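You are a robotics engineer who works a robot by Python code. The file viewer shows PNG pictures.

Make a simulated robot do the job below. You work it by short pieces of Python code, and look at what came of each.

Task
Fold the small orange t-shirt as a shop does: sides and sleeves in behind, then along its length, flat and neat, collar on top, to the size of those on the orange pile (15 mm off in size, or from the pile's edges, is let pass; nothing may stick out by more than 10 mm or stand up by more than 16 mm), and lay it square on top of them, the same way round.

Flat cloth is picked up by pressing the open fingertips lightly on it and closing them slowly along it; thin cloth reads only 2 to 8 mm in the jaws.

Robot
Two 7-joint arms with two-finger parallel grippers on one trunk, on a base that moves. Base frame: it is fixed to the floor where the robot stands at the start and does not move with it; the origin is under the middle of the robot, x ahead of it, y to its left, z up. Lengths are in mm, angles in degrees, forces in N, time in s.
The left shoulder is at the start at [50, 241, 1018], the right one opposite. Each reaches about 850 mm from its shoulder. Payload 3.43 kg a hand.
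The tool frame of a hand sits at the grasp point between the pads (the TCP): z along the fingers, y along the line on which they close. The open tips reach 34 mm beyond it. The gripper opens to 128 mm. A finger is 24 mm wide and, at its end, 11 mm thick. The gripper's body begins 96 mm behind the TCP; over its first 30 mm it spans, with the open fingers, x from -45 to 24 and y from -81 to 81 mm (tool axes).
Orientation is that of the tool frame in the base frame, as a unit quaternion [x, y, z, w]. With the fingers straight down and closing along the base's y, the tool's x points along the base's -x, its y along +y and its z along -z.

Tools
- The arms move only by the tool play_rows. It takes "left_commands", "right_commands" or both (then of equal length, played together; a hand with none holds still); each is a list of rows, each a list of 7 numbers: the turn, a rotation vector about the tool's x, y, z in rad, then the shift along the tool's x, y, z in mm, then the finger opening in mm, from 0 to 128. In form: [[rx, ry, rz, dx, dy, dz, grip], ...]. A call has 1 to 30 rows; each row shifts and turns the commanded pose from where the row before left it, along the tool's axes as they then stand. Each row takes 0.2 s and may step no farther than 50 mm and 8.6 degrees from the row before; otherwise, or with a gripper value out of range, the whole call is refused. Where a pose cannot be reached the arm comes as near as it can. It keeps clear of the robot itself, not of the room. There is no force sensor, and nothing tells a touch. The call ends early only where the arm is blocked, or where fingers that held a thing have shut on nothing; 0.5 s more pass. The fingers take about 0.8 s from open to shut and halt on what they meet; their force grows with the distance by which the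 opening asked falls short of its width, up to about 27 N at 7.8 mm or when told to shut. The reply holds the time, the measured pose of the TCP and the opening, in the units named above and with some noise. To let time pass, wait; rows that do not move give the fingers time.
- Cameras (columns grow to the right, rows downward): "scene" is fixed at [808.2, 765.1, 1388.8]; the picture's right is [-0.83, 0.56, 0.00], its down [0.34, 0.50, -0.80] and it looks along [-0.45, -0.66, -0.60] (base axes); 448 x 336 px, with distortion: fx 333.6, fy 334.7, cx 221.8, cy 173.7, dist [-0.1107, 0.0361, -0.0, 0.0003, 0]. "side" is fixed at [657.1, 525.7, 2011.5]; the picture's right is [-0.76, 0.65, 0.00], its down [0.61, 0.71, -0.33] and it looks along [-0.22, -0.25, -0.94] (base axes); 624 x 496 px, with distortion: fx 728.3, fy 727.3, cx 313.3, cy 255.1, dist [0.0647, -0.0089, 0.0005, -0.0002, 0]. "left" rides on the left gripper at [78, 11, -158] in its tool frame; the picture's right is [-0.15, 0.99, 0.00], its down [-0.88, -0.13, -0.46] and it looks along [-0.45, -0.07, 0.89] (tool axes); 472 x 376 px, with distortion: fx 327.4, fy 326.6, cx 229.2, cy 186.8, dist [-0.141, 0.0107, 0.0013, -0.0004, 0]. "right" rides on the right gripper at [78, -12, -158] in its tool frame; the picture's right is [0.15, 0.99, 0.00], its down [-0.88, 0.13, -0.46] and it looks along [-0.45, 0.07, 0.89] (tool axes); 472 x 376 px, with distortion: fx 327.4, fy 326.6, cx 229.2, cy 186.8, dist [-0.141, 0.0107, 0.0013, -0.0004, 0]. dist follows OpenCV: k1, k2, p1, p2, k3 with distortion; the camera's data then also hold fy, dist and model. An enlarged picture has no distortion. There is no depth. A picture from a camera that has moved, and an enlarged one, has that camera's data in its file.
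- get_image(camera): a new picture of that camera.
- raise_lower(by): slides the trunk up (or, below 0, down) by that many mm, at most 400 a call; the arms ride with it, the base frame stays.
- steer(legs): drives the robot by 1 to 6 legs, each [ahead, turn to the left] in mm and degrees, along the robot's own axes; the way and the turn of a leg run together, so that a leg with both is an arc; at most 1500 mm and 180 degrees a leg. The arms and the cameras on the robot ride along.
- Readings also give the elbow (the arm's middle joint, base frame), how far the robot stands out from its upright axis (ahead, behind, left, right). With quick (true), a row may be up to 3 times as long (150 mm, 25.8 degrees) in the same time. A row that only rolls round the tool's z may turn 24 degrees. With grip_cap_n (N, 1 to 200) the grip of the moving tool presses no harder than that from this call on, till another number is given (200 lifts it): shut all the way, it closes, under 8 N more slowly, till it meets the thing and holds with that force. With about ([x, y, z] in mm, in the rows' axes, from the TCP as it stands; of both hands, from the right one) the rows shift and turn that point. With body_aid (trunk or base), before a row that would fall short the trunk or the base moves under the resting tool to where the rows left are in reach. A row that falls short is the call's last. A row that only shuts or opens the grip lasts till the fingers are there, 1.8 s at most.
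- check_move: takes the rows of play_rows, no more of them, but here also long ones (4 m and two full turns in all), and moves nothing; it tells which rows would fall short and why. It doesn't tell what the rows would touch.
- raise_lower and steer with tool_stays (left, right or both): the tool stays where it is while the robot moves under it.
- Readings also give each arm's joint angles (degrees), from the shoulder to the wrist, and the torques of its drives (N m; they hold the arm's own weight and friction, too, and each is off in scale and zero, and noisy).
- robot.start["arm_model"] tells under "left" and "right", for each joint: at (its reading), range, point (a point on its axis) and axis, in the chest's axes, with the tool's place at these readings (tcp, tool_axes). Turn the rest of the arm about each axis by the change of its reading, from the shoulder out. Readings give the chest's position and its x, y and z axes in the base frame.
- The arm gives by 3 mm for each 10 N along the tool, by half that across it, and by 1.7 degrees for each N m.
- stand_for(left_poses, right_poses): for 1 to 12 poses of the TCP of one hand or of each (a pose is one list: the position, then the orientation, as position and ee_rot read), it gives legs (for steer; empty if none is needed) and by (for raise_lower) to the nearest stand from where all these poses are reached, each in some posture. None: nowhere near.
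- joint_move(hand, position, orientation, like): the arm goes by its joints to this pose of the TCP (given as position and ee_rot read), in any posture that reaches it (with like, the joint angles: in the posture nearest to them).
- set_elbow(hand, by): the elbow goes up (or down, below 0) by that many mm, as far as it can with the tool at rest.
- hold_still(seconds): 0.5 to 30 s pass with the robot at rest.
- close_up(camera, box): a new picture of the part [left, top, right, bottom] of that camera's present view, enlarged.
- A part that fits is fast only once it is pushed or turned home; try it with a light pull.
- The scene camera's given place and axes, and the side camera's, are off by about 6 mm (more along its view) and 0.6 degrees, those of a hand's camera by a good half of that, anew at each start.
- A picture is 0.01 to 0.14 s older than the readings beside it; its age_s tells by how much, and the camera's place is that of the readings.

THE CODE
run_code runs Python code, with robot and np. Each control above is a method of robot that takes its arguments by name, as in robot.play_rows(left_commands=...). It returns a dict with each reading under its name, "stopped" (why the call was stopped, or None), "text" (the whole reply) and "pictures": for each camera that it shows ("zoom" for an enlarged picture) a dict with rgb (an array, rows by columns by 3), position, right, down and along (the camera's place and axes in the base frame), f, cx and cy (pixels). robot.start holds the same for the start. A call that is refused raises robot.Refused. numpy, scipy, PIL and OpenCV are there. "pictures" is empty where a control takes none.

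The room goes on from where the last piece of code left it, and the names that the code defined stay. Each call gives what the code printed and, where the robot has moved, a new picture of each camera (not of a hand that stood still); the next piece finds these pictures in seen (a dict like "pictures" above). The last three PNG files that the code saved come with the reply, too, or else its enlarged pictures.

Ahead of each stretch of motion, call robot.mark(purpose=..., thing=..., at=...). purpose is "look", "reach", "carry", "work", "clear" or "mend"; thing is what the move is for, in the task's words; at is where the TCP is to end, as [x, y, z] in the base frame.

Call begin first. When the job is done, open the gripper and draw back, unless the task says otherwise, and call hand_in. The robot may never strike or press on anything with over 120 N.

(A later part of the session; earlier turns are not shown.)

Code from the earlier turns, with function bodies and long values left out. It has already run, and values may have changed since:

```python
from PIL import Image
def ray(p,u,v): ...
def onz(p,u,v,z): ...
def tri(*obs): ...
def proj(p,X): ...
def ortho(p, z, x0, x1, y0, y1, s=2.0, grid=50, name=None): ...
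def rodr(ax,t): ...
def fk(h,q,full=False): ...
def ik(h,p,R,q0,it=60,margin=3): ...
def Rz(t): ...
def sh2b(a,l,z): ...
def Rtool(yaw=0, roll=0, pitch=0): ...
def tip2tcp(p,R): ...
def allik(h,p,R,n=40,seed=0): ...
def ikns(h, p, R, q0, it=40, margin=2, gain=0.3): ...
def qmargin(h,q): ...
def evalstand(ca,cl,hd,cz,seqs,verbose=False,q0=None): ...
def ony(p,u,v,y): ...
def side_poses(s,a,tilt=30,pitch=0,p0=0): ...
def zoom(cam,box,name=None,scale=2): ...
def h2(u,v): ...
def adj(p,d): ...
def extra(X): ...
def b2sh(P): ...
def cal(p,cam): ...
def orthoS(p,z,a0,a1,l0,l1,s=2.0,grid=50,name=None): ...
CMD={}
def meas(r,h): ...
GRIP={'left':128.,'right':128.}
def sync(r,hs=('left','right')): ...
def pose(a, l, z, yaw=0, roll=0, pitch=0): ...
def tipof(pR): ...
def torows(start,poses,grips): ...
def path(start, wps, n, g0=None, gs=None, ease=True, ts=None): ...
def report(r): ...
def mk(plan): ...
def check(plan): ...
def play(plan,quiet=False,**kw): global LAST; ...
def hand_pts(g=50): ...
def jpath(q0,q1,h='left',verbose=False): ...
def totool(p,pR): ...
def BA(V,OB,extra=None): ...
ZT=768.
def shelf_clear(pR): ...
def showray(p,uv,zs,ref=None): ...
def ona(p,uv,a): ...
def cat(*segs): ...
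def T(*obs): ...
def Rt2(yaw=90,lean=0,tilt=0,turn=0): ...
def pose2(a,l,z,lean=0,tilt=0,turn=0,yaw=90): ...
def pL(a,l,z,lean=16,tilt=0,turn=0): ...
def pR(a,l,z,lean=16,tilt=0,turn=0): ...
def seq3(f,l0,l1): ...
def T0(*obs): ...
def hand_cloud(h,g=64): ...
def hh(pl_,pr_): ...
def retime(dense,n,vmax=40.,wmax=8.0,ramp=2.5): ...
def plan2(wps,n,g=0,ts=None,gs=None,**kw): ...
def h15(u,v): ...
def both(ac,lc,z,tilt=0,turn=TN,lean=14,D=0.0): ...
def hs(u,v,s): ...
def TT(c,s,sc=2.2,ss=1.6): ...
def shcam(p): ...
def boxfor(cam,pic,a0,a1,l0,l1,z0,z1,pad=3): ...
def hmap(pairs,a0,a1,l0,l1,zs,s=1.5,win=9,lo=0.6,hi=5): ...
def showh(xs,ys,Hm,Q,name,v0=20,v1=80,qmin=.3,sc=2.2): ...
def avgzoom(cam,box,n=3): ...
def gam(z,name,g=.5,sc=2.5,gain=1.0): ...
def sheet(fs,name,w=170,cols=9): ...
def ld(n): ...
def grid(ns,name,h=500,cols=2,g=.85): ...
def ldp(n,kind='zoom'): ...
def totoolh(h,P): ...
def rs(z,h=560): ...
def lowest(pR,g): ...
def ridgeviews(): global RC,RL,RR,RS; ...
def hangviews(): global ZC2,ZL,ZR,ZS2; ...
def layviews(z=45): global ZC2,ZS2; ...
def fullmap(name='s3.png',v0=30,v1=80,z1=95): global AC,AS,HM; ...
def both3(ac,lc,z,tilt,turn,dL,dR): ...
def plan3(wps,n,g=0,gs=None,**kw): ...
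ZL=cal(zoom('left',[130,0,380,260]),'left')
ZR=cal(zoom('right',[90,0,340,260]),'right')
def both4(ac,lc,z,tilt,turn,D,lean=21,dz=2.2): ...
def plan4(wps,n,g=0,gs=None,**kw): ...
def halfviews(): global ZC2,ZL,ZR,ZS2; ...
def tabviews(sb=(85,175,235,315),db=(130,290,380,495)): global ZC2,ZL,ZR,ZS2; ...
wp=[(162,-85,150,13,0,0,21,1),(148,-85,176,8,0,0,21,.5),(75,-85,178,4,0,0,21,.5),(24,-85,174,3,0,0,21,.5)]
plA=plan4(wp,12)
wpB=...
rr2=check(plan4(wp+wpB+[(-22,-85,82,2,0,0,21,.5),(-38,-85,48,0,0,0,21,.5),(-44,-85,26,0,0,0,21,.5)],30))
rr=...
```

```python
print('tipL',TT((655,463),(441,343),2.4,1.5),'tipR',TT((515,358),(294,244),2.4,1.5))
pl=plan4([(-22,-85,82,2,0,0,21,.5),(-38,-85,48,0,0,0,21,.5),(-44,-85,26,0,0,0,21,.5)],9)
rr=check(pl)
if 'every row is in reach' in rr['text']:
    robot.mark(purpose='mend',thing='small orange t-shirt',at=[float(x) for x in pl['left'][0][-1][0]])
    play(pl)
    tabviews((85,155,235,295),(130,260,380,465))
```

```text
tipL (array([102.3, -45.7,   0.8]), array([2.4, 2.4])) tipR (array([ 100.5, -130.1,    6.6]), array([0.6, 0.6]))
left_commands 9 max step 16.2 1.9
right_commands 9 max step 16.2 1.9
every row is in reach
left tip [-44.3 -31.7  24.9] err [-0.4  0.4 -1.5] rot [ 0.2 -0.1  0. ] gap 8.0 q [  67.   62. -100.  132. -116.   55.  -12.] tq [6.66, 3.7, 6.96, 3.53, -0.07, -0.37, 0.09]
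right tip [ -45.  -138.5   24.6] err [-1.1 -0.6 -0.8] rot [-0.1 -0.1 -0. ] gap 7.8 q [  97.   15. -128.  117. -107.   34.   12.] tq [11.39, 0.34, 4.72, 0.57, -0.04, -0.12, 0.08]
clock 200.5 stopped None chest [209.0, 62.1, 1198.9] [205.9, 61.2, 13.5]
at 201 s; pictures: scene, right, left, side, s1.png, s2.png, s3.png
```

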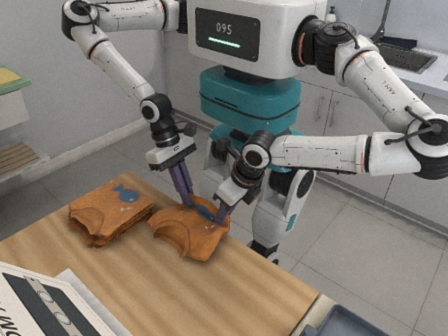

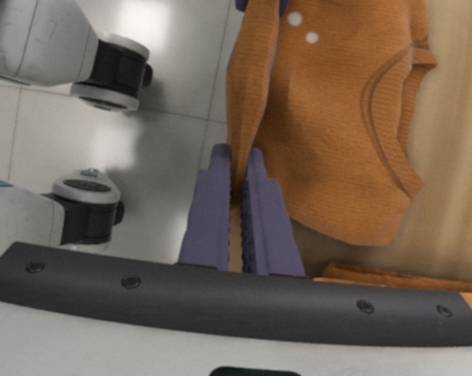

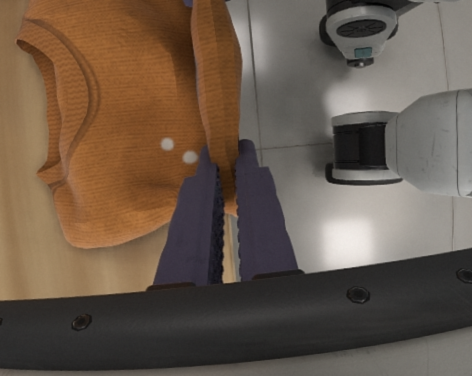

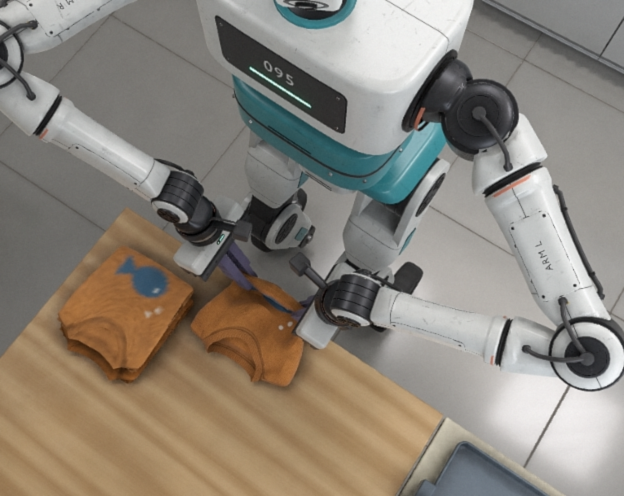

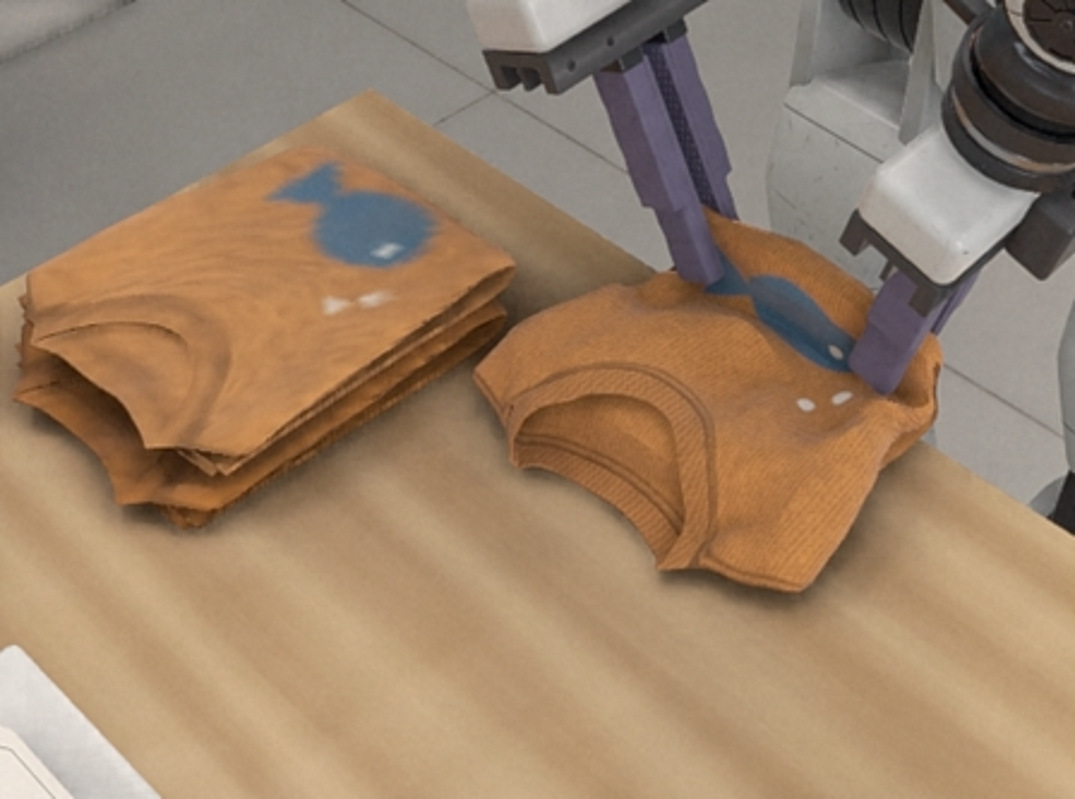

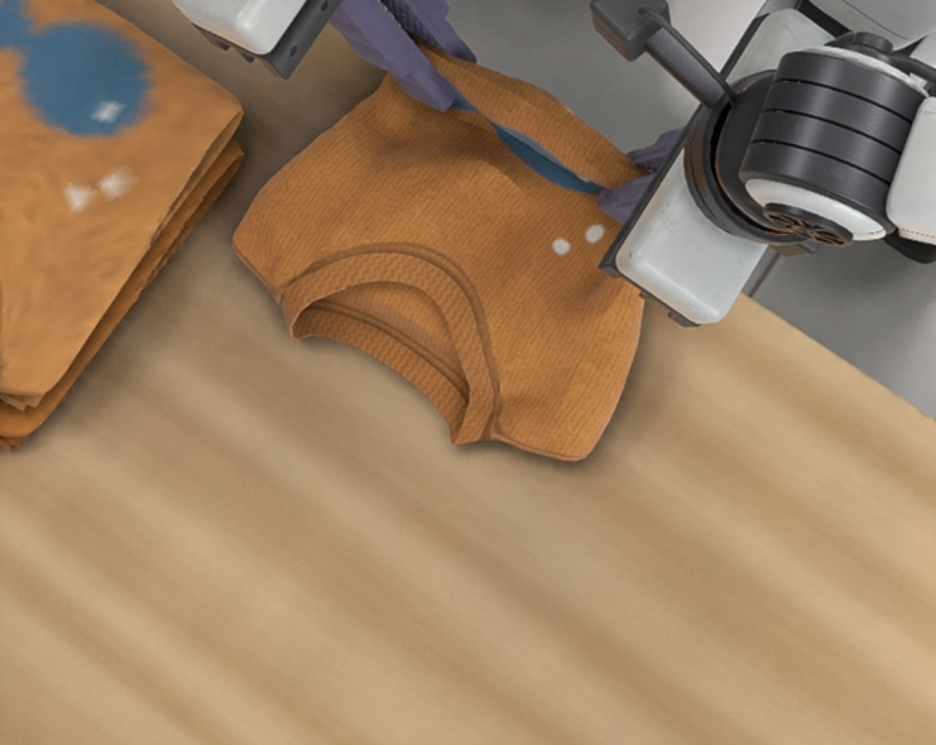

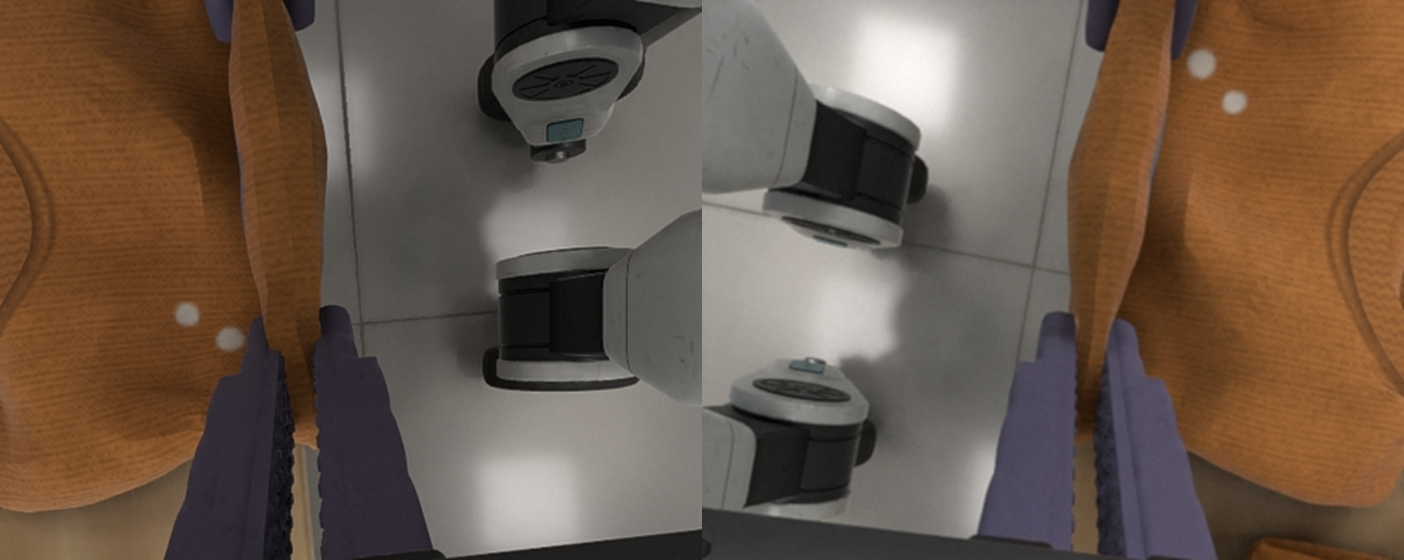

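```python
for n,c,s in [('shR',(472,373),(232,243)),('shL',(803,590),(582,460)),('tipR',(515,464),(296,337)),('tipL',(662,570),(455,444)),('neckR',(508,420),(281,296)),('neckL',(700,563),(494,436)),('dot1',(806,405),(561,246)),('dot2',(841,398),(595,234))]:
    print(n,TT(c,s,2.4,1.5))
AS=avgzoom('side',[170,265,335,400],3);AC=avgzoom('scene',[135,185,240,270],3)
xs,ys,Hm,Q,_=hmap([(AS,AC)],-60,125,-200,30,np.arange(-2,70,1.),win=11)
i1=showh(xs,ys,Hm,Q,None,0,60,.25,2.0);i2=orthoS(AS,ZT+15,-60,125,-200,30,3.0,20)
h_=min(i1.shape[0],i2.shape[0]);Image.fromarray(np.hstack([i1[:h_],i2[:h_]])).save('s3.png')
gam(avgzoom('scene',[185,200,245,270],3),'s2.png',.7,1.8,1.2)
```

```text
shR (array([  73.7, -183.4,   14.6]), array([0.6, 0.6]))
shL (array([73.8, 13.6, 11.5]), array([1.8, 1.8]))
tipR (array([  94.2, -134.7,    4. ]), array([0.2, 0.2]))
tipL (array([ 97.6, -42.6,   4.4]), array([0.7, 0.7]))
neckR (array([  82.7, -149.7,   12.9]), array([0.5, 0.5]))
neckL (array([ 86.4, -29.3,   8.4]), array([0.5, 0.5]))
dot1 (array([ -5.1, -48.5,  16. ]), array([0., 0.]))
dot2 (array([-17.9, -37.9,  17. ]), array([0.4, 0.4]))
at 201 s; pictures: s3.png, s2.png
```

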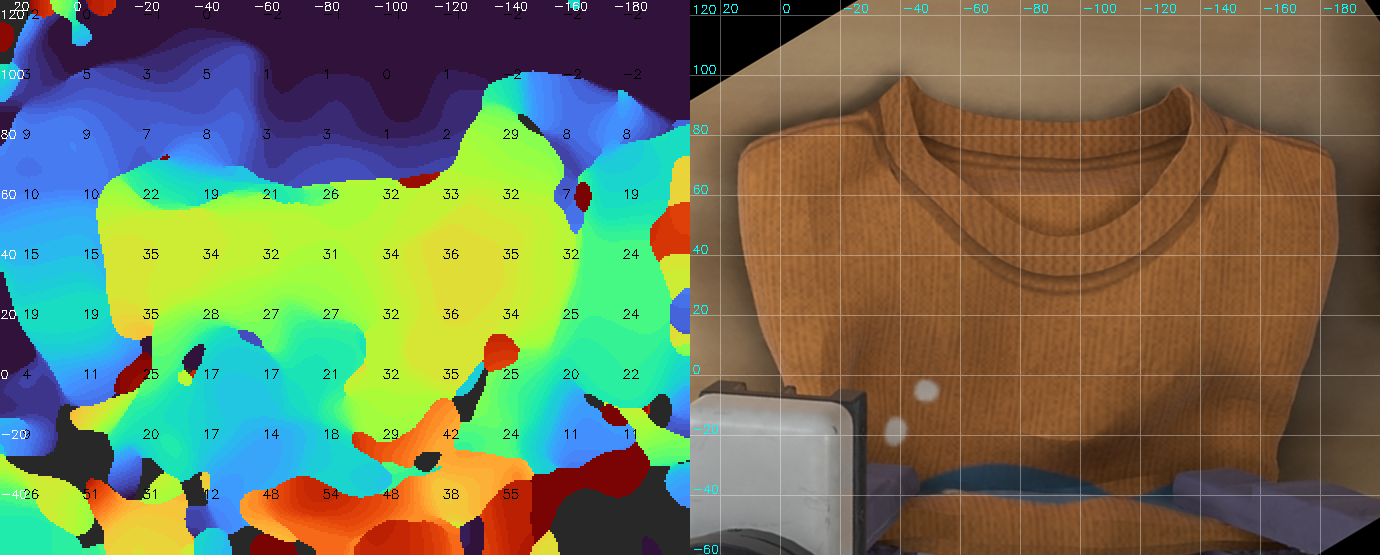

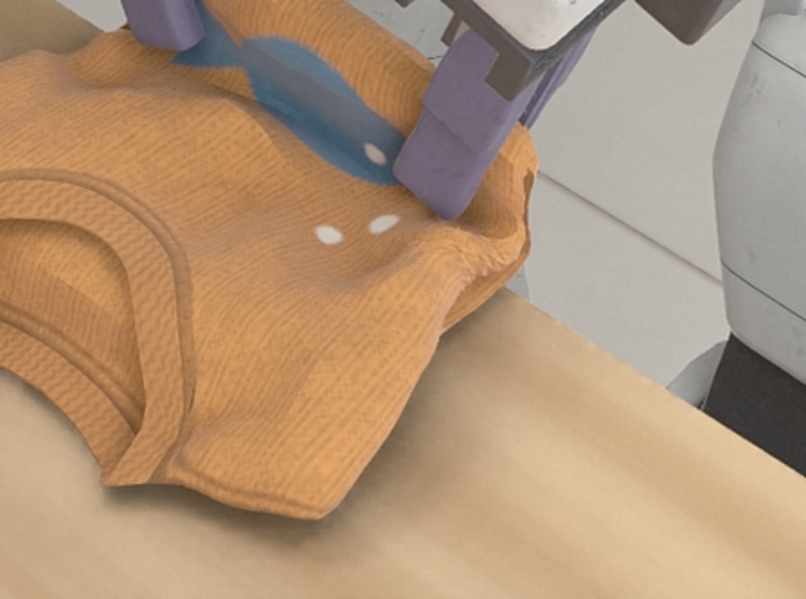

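```python
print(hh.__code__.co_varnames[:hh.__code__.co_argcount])
for D,lean in [(10,20),(10,21),(8,20),(8,19),(6,19),(6,18),(4,18)]:
    b=both4(88,-88.6,5,0,-1,D,lean,0);print(D,lean,round(hh(*b),1),lowest(b[0],26),lowest(b[1],26))
for ac,z,t in [(200,35,10),(300,35,20),(350,30,25),(395,25,30),(395,25,35),(420,25,35)]:
    b=both4(ac,-88,z,t,0,8,20,0);print(ac,z,t,round(shelf_clear(b[0])),round(shelf_clear(b[1])),evalstand(-357,-140,-4.8,1199,{'left':[b[0]],'right':[b[1]]}),evalstand(-357,-140,-4.8,1100,{'left':[b[0]],'right':[b[1]]}))
```

```text
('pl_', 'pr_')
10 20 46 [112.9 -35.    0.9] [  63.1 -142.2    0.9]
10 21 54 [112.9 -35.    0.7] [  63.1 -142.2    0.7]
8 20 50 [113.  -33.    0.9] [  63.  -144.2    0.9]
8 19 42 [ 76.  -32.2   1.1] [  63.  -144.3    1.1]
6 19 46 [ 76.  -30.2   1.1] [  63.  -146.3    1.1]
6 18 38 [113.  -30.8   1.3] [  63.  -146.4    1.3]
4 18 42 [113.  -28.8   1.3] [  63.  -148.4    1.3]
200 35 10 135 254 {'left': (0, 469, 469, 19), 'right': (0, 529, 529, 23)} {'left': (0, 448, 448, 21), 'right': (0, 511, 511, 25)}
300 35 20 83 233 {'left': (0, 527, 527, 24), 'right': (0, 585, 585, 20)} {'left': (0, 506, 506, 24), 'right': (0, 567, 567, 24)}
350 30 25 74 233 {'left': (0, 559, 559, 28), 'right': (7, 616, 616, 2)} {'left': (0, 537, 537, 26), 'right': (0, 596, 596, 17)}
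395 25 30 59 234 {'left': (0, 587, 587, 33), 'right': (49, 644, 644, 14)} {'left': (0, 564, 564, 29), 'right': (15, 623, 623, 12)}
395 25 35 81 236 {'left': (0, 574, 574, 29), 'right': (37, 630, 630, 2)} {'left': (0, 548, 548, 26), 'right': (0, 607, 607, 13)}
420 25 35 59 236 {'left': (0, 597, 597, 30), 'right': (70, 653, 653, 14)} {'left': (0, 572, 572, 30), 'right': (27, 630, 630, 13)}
at 201 s; pictures: none, as the robot has not moved
```

```python
wps=[(-44,-85,27,0,0,0,21,.5),(-43,-85,44,0,0,0,21,.5),(-30,-85,78,0,0,1,21,.4),(25,-86.5,88,0,-.5,4,20.5,.2),(76,-88,66,0,-1.5,8,20,0),(90,-88.6,36,0,-2,9,20,0)]
B=[both4(*w) for w in wps]
seg0={h:([CMD[h]]*2,[14,28]) for h in CMD}
pl=plan4(wps[1:],13,g=28,gs=[30,30,28,26,26])
pl={h:cat(seg0[h],pl[h]) for h in pl}
rr=check(pl);print(min(hh(a,b) for a,b in zip(pl['left'][0],pl['right'][0])))
if 'every row is in reach' in rr['text']:
    robot.mark(purpose='mend',thing='small orange t-shirt',at=[float(x) for x in pl['left'][0][-1][0]])
    play(pl)
    tabviews((85,155,235,295),(130,260,380,465))
```

```text
left_commands 15 max step 20.7 0.4
right_commands 15 max step 20.3 0.4
every row is in reach
48
left tip [ 91.6 -44.7  34.8] err [ 0.2  0.  -1.1] rot [ 0.2  0.1 -0.1] gap 25.1 q [ 73.  49. -94. 104. -94.  60. -34.] tq [10.8, 1.99, 9.74, 2.57, 0.02, -0.39, 0.09]
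right tip [  88.4 -133.3   34.5] err [ 0.  -1.  -1.5] rot [ 0.   0.2 -0. ] gap 27.9 q [  92.   13. -120.   89.  -77.   42.  -24.] tq [14.02, -0.57, 6.1, -0.99, 0.22, -0.21, -0.01]
clock 210.3 stopped None chest [209.1, 62.1, 1199.0] [205.9, 61.2, 13.5]
at 210 s; pictures: scene, right, left, side, s1.png, s2.png, s3.png
```

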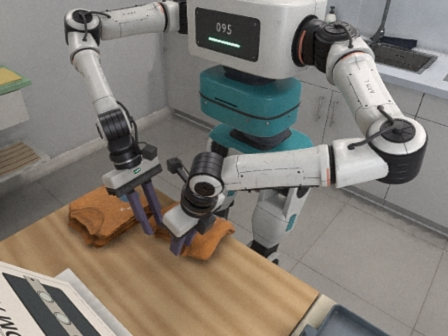

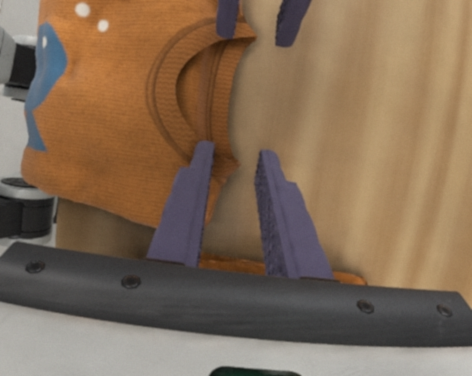

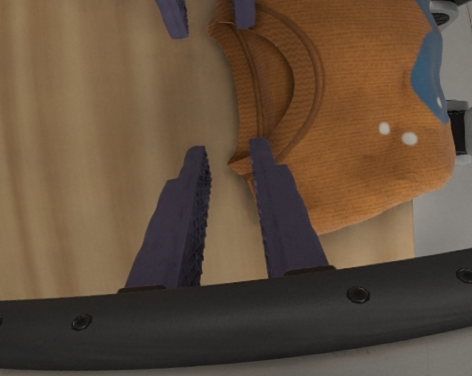

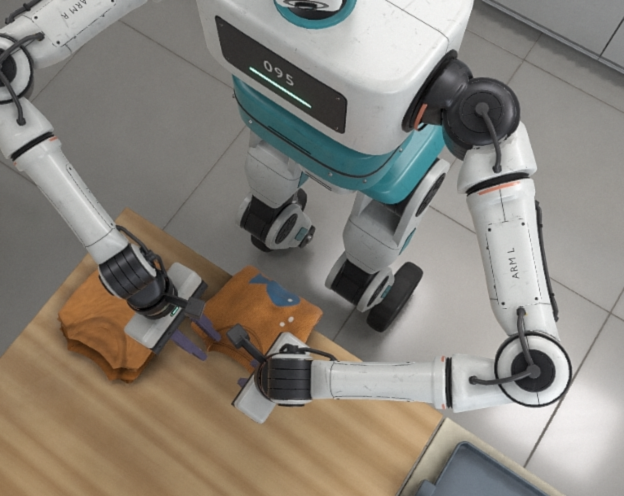

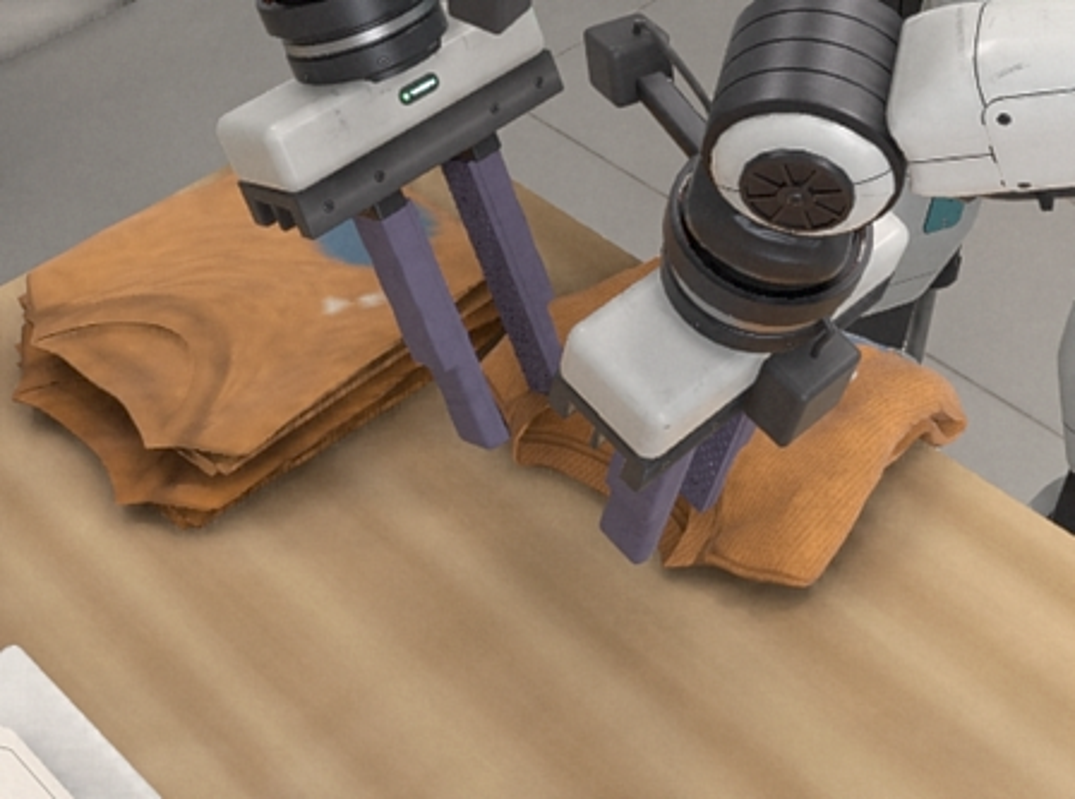

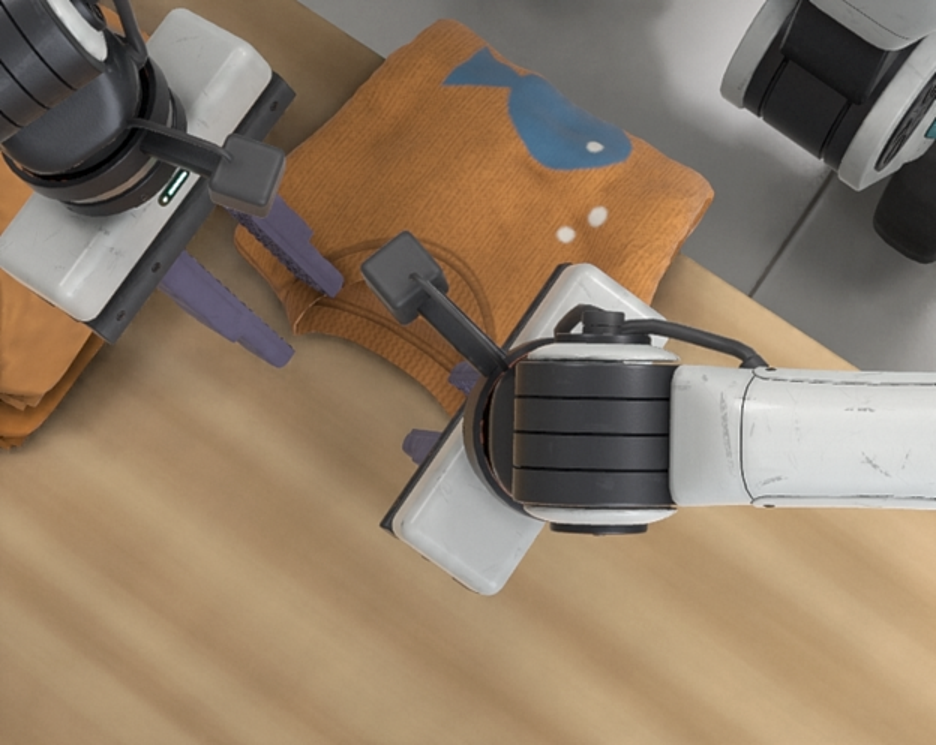

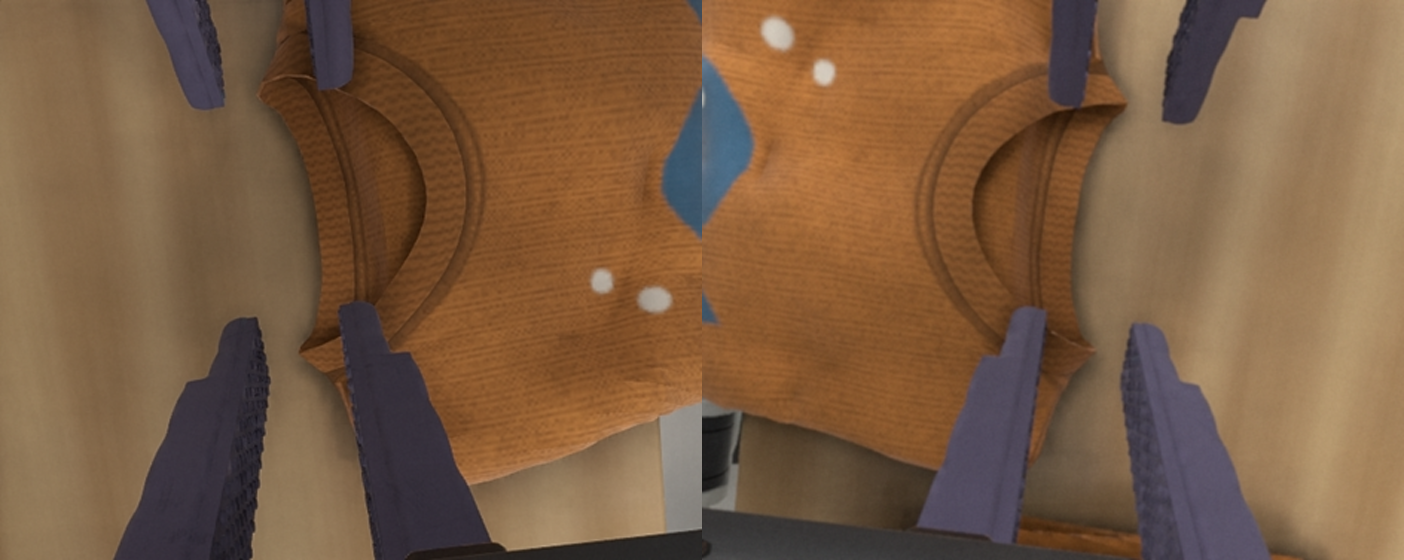

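```python
k=702/ZL['rgb'].shape[1];print(ZL['rgb'].shape,k)
def TH2(l,r):return T0((ZL,*hs(*l,k)),(ZR,*hs(r[0]-702,r[1],k)))
print('tipL',TH2((301,350),(1126,104)),'tipR',TH2((260,95),(1095,350)))
print('dots',TH2((601,281),(824,72)),TH2((655,299),(777,33)))
print('tipL',TT((663,566),(455,444),2.4,1.5),'tipR',TT((515,460),(297,333),2.4,1.5))
```

```text
(376, 472, 3) 1.4872881355932204
tipL (array([ 94.8, -40.7,  -0.7]), array([0.2, 0.2])) tipR (array([  93.2, -135.9,   -1. ]), array([0.2, 0.2]))
dots (array([-14.8, -46.9,  11.9]), array([0.3, 0.3])) (array([-29.7, -37.7,  16.9]), array([0.1, 0.1]))
tipL (array([ 97.8, -41.9,   7.7]), array([0.9, 0.9])) tipR (array([  92.8, -135.4,    4.9]), array([0.6, 0.6]))
at 210 s; pictures: none, as the robot has not moved
```

```python
pl=plan4([(88.5,-88.6,16,0,-2,11.5,20,0),(88.5,-88.6,6.3,0,-2,11.5,20,0)],5,g=26)
rr=check(pl)
robot.mark(purpose='mend',thing='small orange t-shirt',at=[float(x) for x in pl['left'][0][-1][0]])
play(pl)
ZL=cal(zoom('left',[80,0,420,270]),'left');ZR=cal(zoom('right',[50,0,390,270]),'right')
Image.fromarray(np.hstack([rs(ZL),rs(ZR)])).save('s3.png')
```

```text
left_commands 5 max step 10.0 0.0
right_commands 5 max step 10.0 0.0
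every row is in reach
left tip [ 89.6 -47.4   7.1] err [-0.3 -0.2  0.9] rot [ 0.1  0.  -0. ] gap 25.1 q [ 70.  47. -95. 101. -96.  57. -34.] tq [9.19, 1.7, 6.97, 1.86, -0.08, -0.05, 0.0]
right tip [  86.5 -129.9    9.1] err [-0.4 -0.1  2.8] rot [0.1 0.2 0. ] gap 28.1 q [  89.   12. -121.   86.  -79.   40.  -25.] tq [11.6, -0.77, 2.8, -1.31, -0.3, 0.23, -0.01]
clock 211.9 stopped None chest [208.2, 61.7, 1199.2] [205.9, 61.2, 13.5]
at 213 s; pictures: scene, right, left, side, s3.png
```

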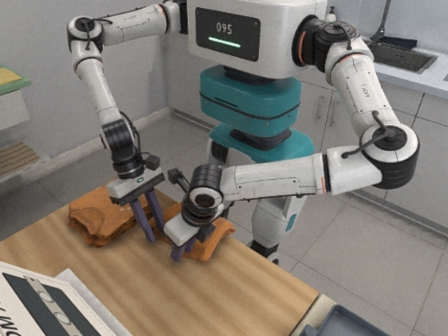

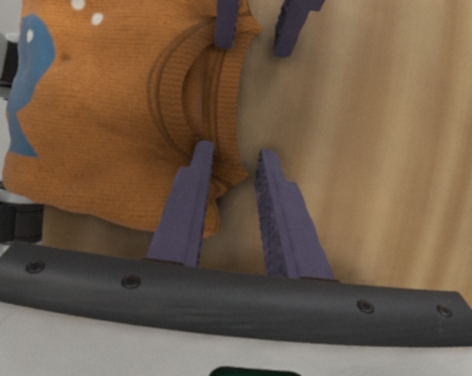

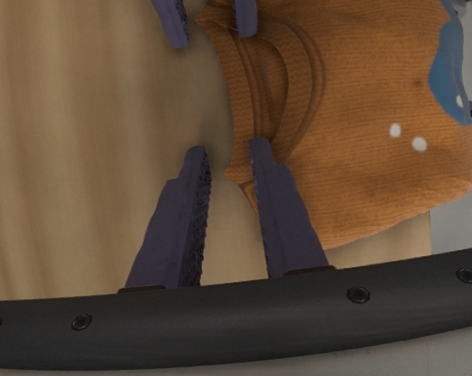

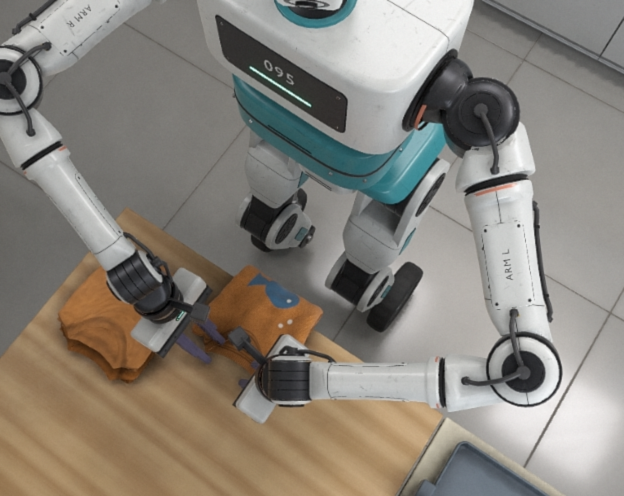

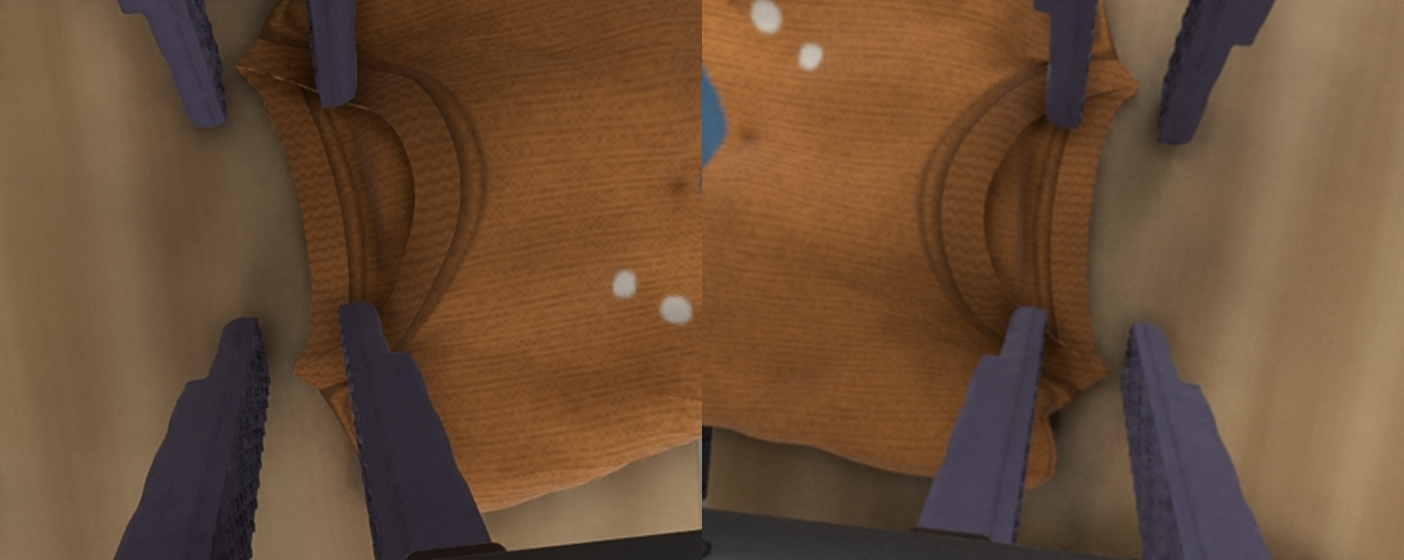

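```python
def R_(a,z,l=-129.9):return pR(a,l,z,20,0,-2)
def L_(a,z,l=-47.3):return pL(a,l,z,20,0,-2)
pl={'right':([R_(87.5,14),R_(89.5,15),R_(90,14),R_(90,9),R_(90,6.3)],[26,19,19,19,19])}
robot.mark(purpose='mend',thing='small orange t-shirt',at=[float(x) for x in pl['right'][0][-1][0]])
play(pl)
ZL=cal(zoom('left',[80,0,420,270]),'left');ZR=cal(zoom('right',[50,0,390,270]),'right')
Image.fromarray(np.hstack([rs(ZL),rs(ZR)])).save('s3.png')
```

```text
left tip [ 89.7 -47.4   7.1] err [-0.2 -0.1  0.9] rot [ 0.1  0.  -0. ] gap 25.2 q [ 71.  47. -97. 101. -96.  56. -34.] tq [8.9, 1.48, 7.28, 1.77, -0.15, -0.31, -0.03]
right tip [  89.2 -130.7    8.3] err [-0.9 -0.6  2.1] rot [-0.3  0.  -0.1] gap 19.1 q [  89.   11. -121.   86.  -78.   40.  -25.] tq [11.77, -0.47, 3.82, -0.64, -0.18, -0.18, 0.02]
clock 214.1 stopped None chest [208.3, 61.8, 1199.7] [205.9, 61.2, 13.5]
at 214 s; pictures: scene, right, side, s3.png
```

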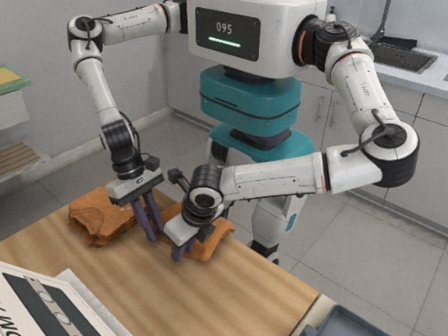

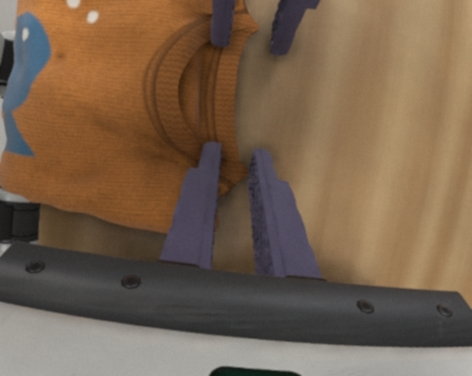

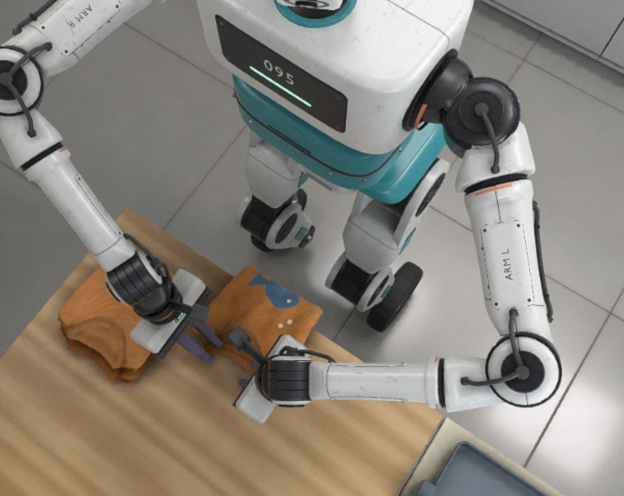

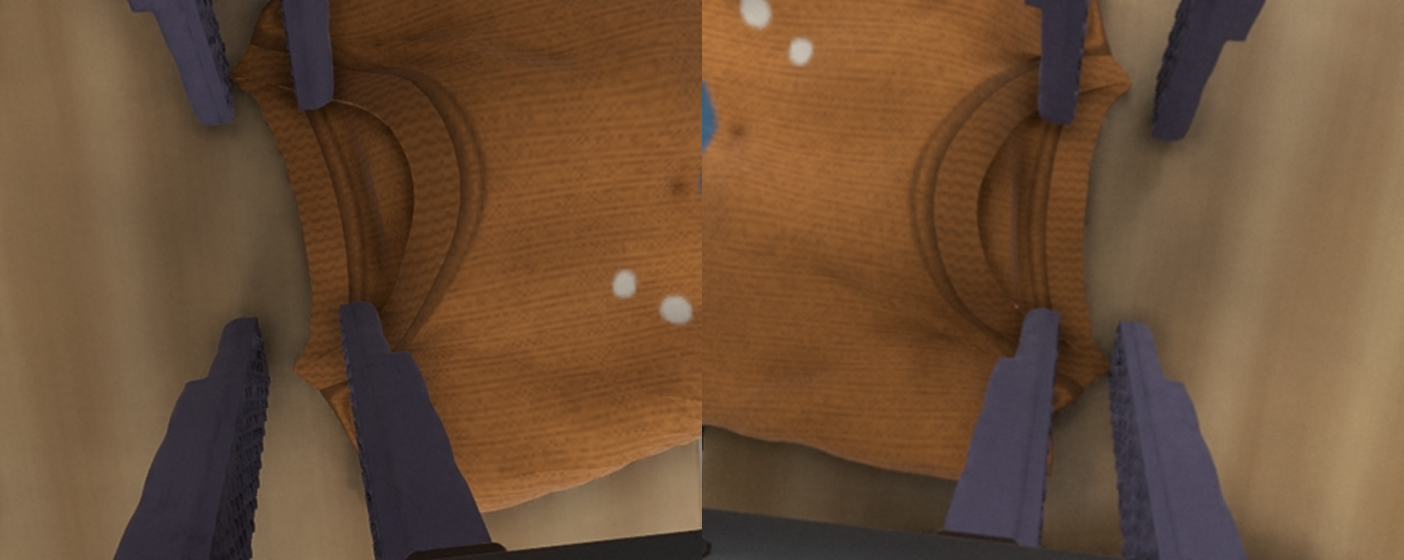

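```python
Ls=[L_(89.9,6.2)]*6;Rs=[R_(90,6.8)]*6
pl={'left':(Ls,[21,17,13,8,0,0]),'right':(Rs,[19,15,12,7,0,0])}
robot.mark(purpose='mend',thing='small orange t-shirt',at=[float(x) for x in pl['left'][0][-1][0]])
play(pl)
ZL=cal(zoom('left',[80,0,420,270]),'left');ZR=cal(zoom('right',[50,0,390,270]),'right')
Image.fromarray(np.hstack([rs(ZL),rs(ZR)])).save('s3.png')
```

```text
left tip [ 89.7 -47.6   7.1] err [-0.3 -0.2  0.9] rot [-0.2 -0.2 -0.3] gap 0.0 q [ 71.  47. -97. 102. -96.  55. -35.] tq [9.29, 2.59, 7.17, 1.29, -0.35, -0.24, 0.02]
right tip [  88.7 -130.3    8.2] err [-1.4 -0.4  1.4] rot [ 0.1 -0.3 -0. ] gap 0.0 q [  89.   11. -122.   86.  -79.   40.  -25.] tq [12.89, -0.17, 4.2, -1.05, -0.08, 0.06, 0.01]
clock 221.6 stopped None chest [208.2, 61.8, 1199.5] [205.9, 61.2, 13.5]
at 222 s; pictures: scene, right, left, side, s3.png
```

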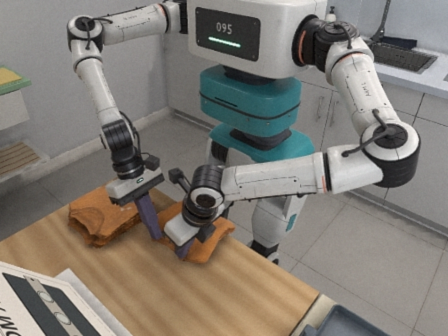

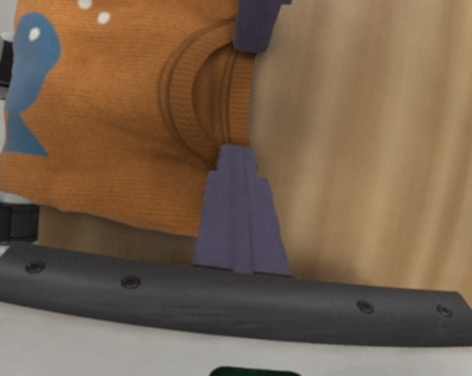

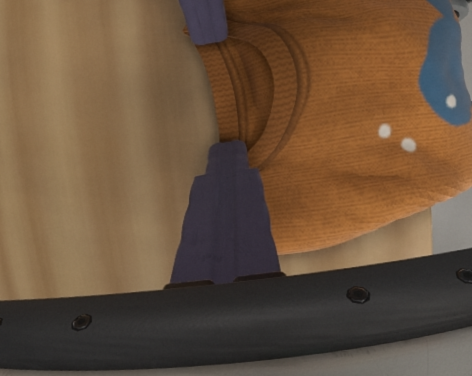

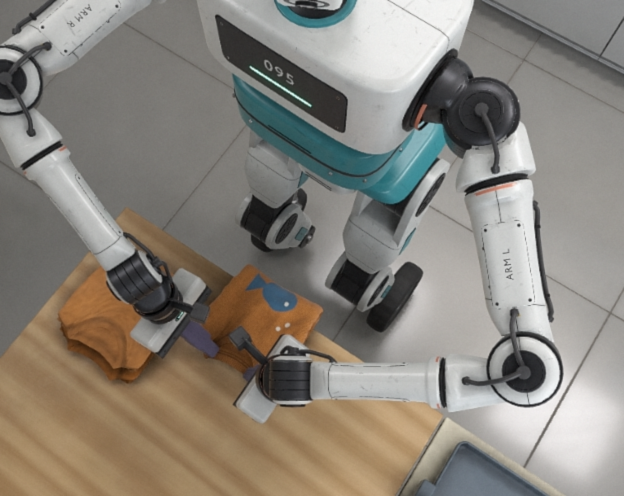

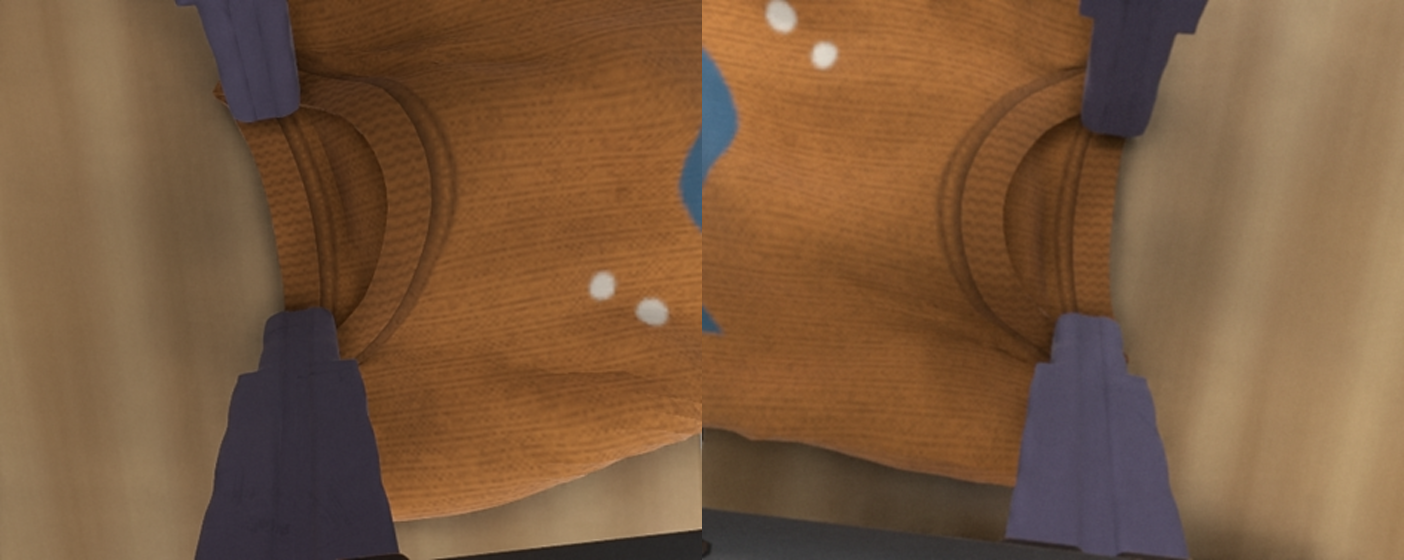

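```python
def dragto(a,n,zl=6.2,zr=7.0,dl=0):
    pl={'left':path(CMD['left'],[pL(a,-47.3+dl,zl,20,0,-2)],n,0),'right':path(CMD['right'],[pR(a-1,-129.9+dl,zr,20,0,-2)],n,0)}
    return pl
pl=dragto(170,8)
rr=check(pl)
robot.mark(purpose='mend',thing='small orange t-shirt',at=[float(x) for x in pl['left'][0][-1][0]])
play(pl)
tabviews((85,155,235,295),(130,260,380,465))
```

```text
left_commands 8 max step 16.8 0.0
right_commands 8 max step 16.5 0.0
every row is in reach
left tip [169.3 -47.8   7.1] err [-0.8 -0.4  0.9] rot [-0.2 -0.2 -0.3] gap 0.0 q [ 71.  39. -93.  81. -87.  59. -49.] tq [11.57, 2.1, 7.76, 1.66, -0.27, -0.48, 0.06]
right tip [ 167.9 -130.6    8.1] err [-1.2 -0.7  1.1] rot [ 0.  -0.2 -0.1] gap 0.0 q [  83.    6. -114.   62.  -70.   50.  -45.] tq [14.16, -1.05, 4.59, -1.46, 0.05, -0.09, -0.03]
clock 228.8 stopped None chest [208.3, 61.8, 1199.5] [205.9, 61.2, 13.5]
at 229 s; pictures: scene, right, left, side, s1.png, s2.png, s3.png
```

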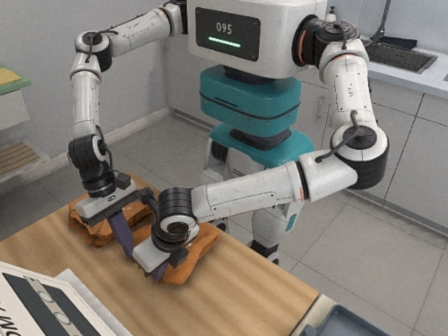

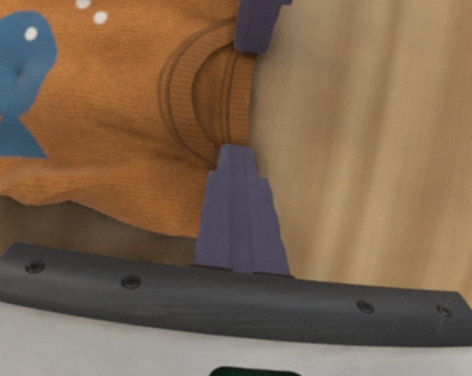

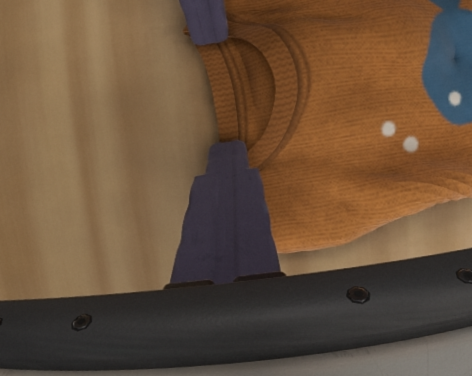

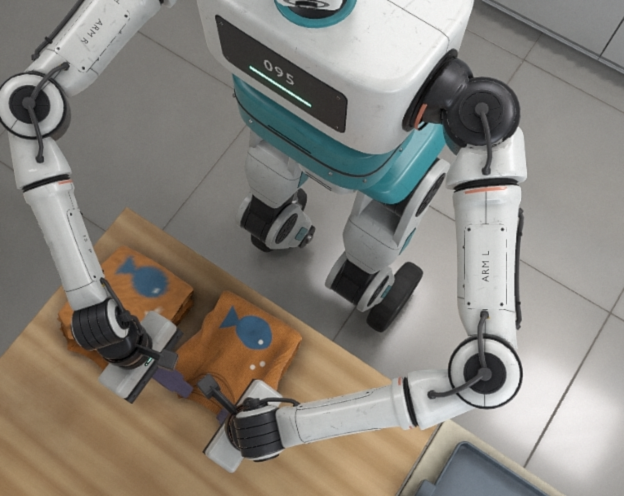

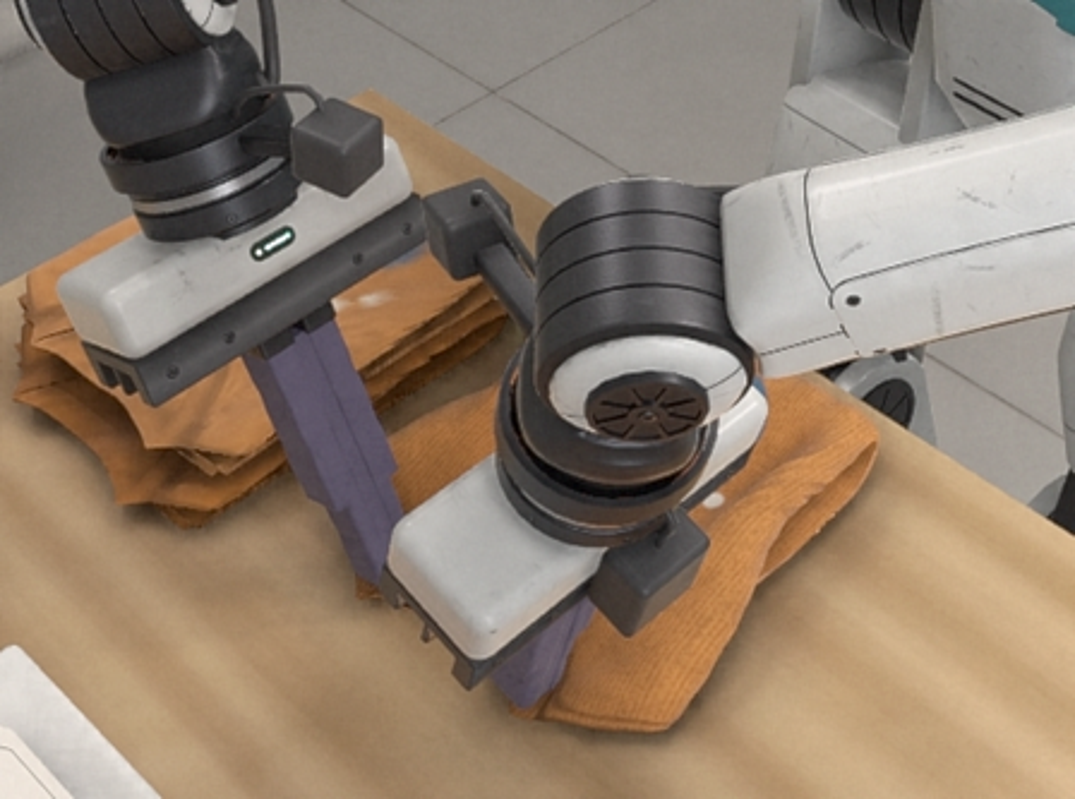

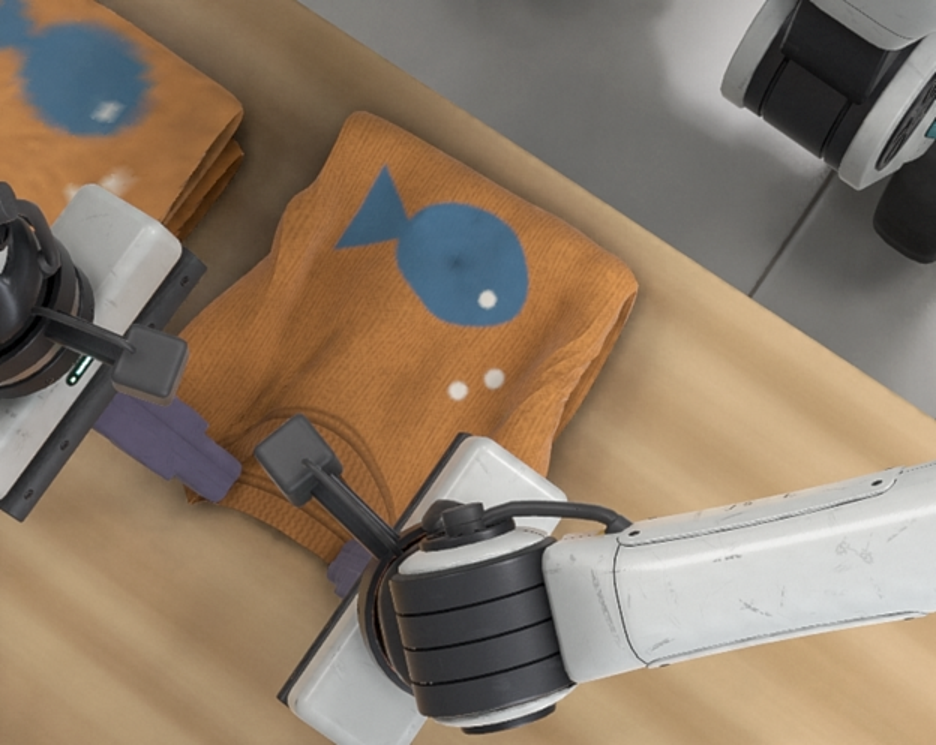

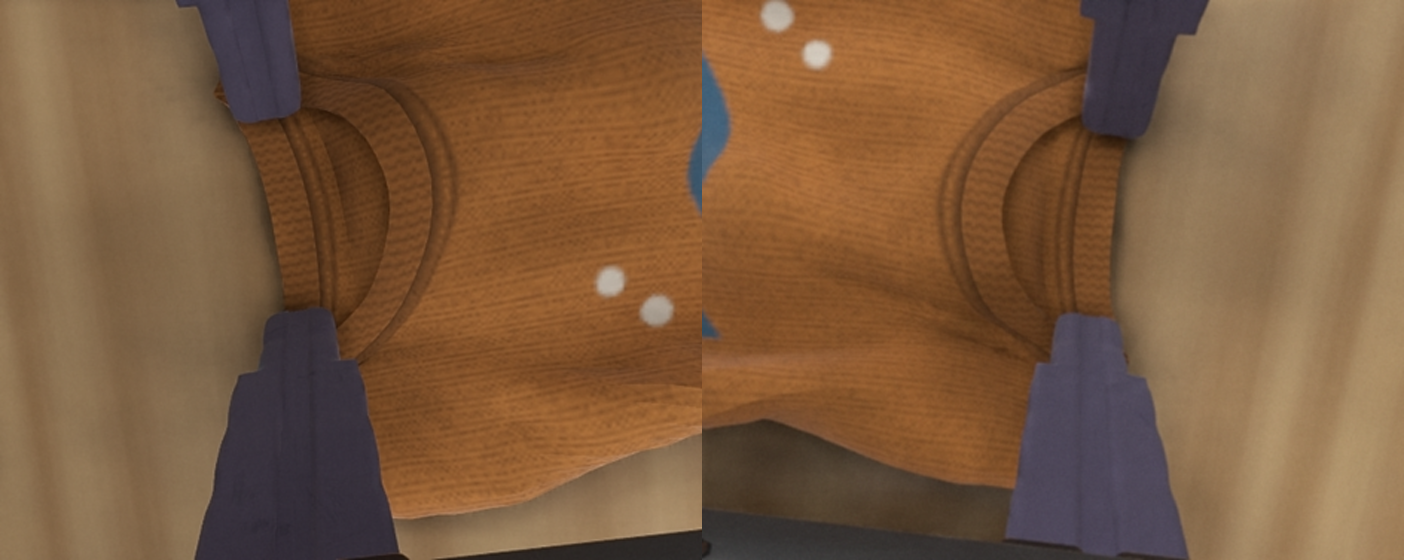

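```python
AS=avgzoom('side',[190,265,345,395],3);AC=avgzoom('scene',[135,195,235,270],3)
i2=orthoS(AS,ZT+25,-60,190,-200,30,3.0,20);Image.fromarray(i2).save('s3.png')
print(TT((877,440),(637,290),2.4,1.5))
gam(avgzoom('scene',[175,210,225,265],3),'s2.png',.7,2,1.2)
```

```text
(array([-4.1, -6.3, 22. ]), array([0.3, 0.3]))
at 229 s; pictures: s3.png, s2.png
```

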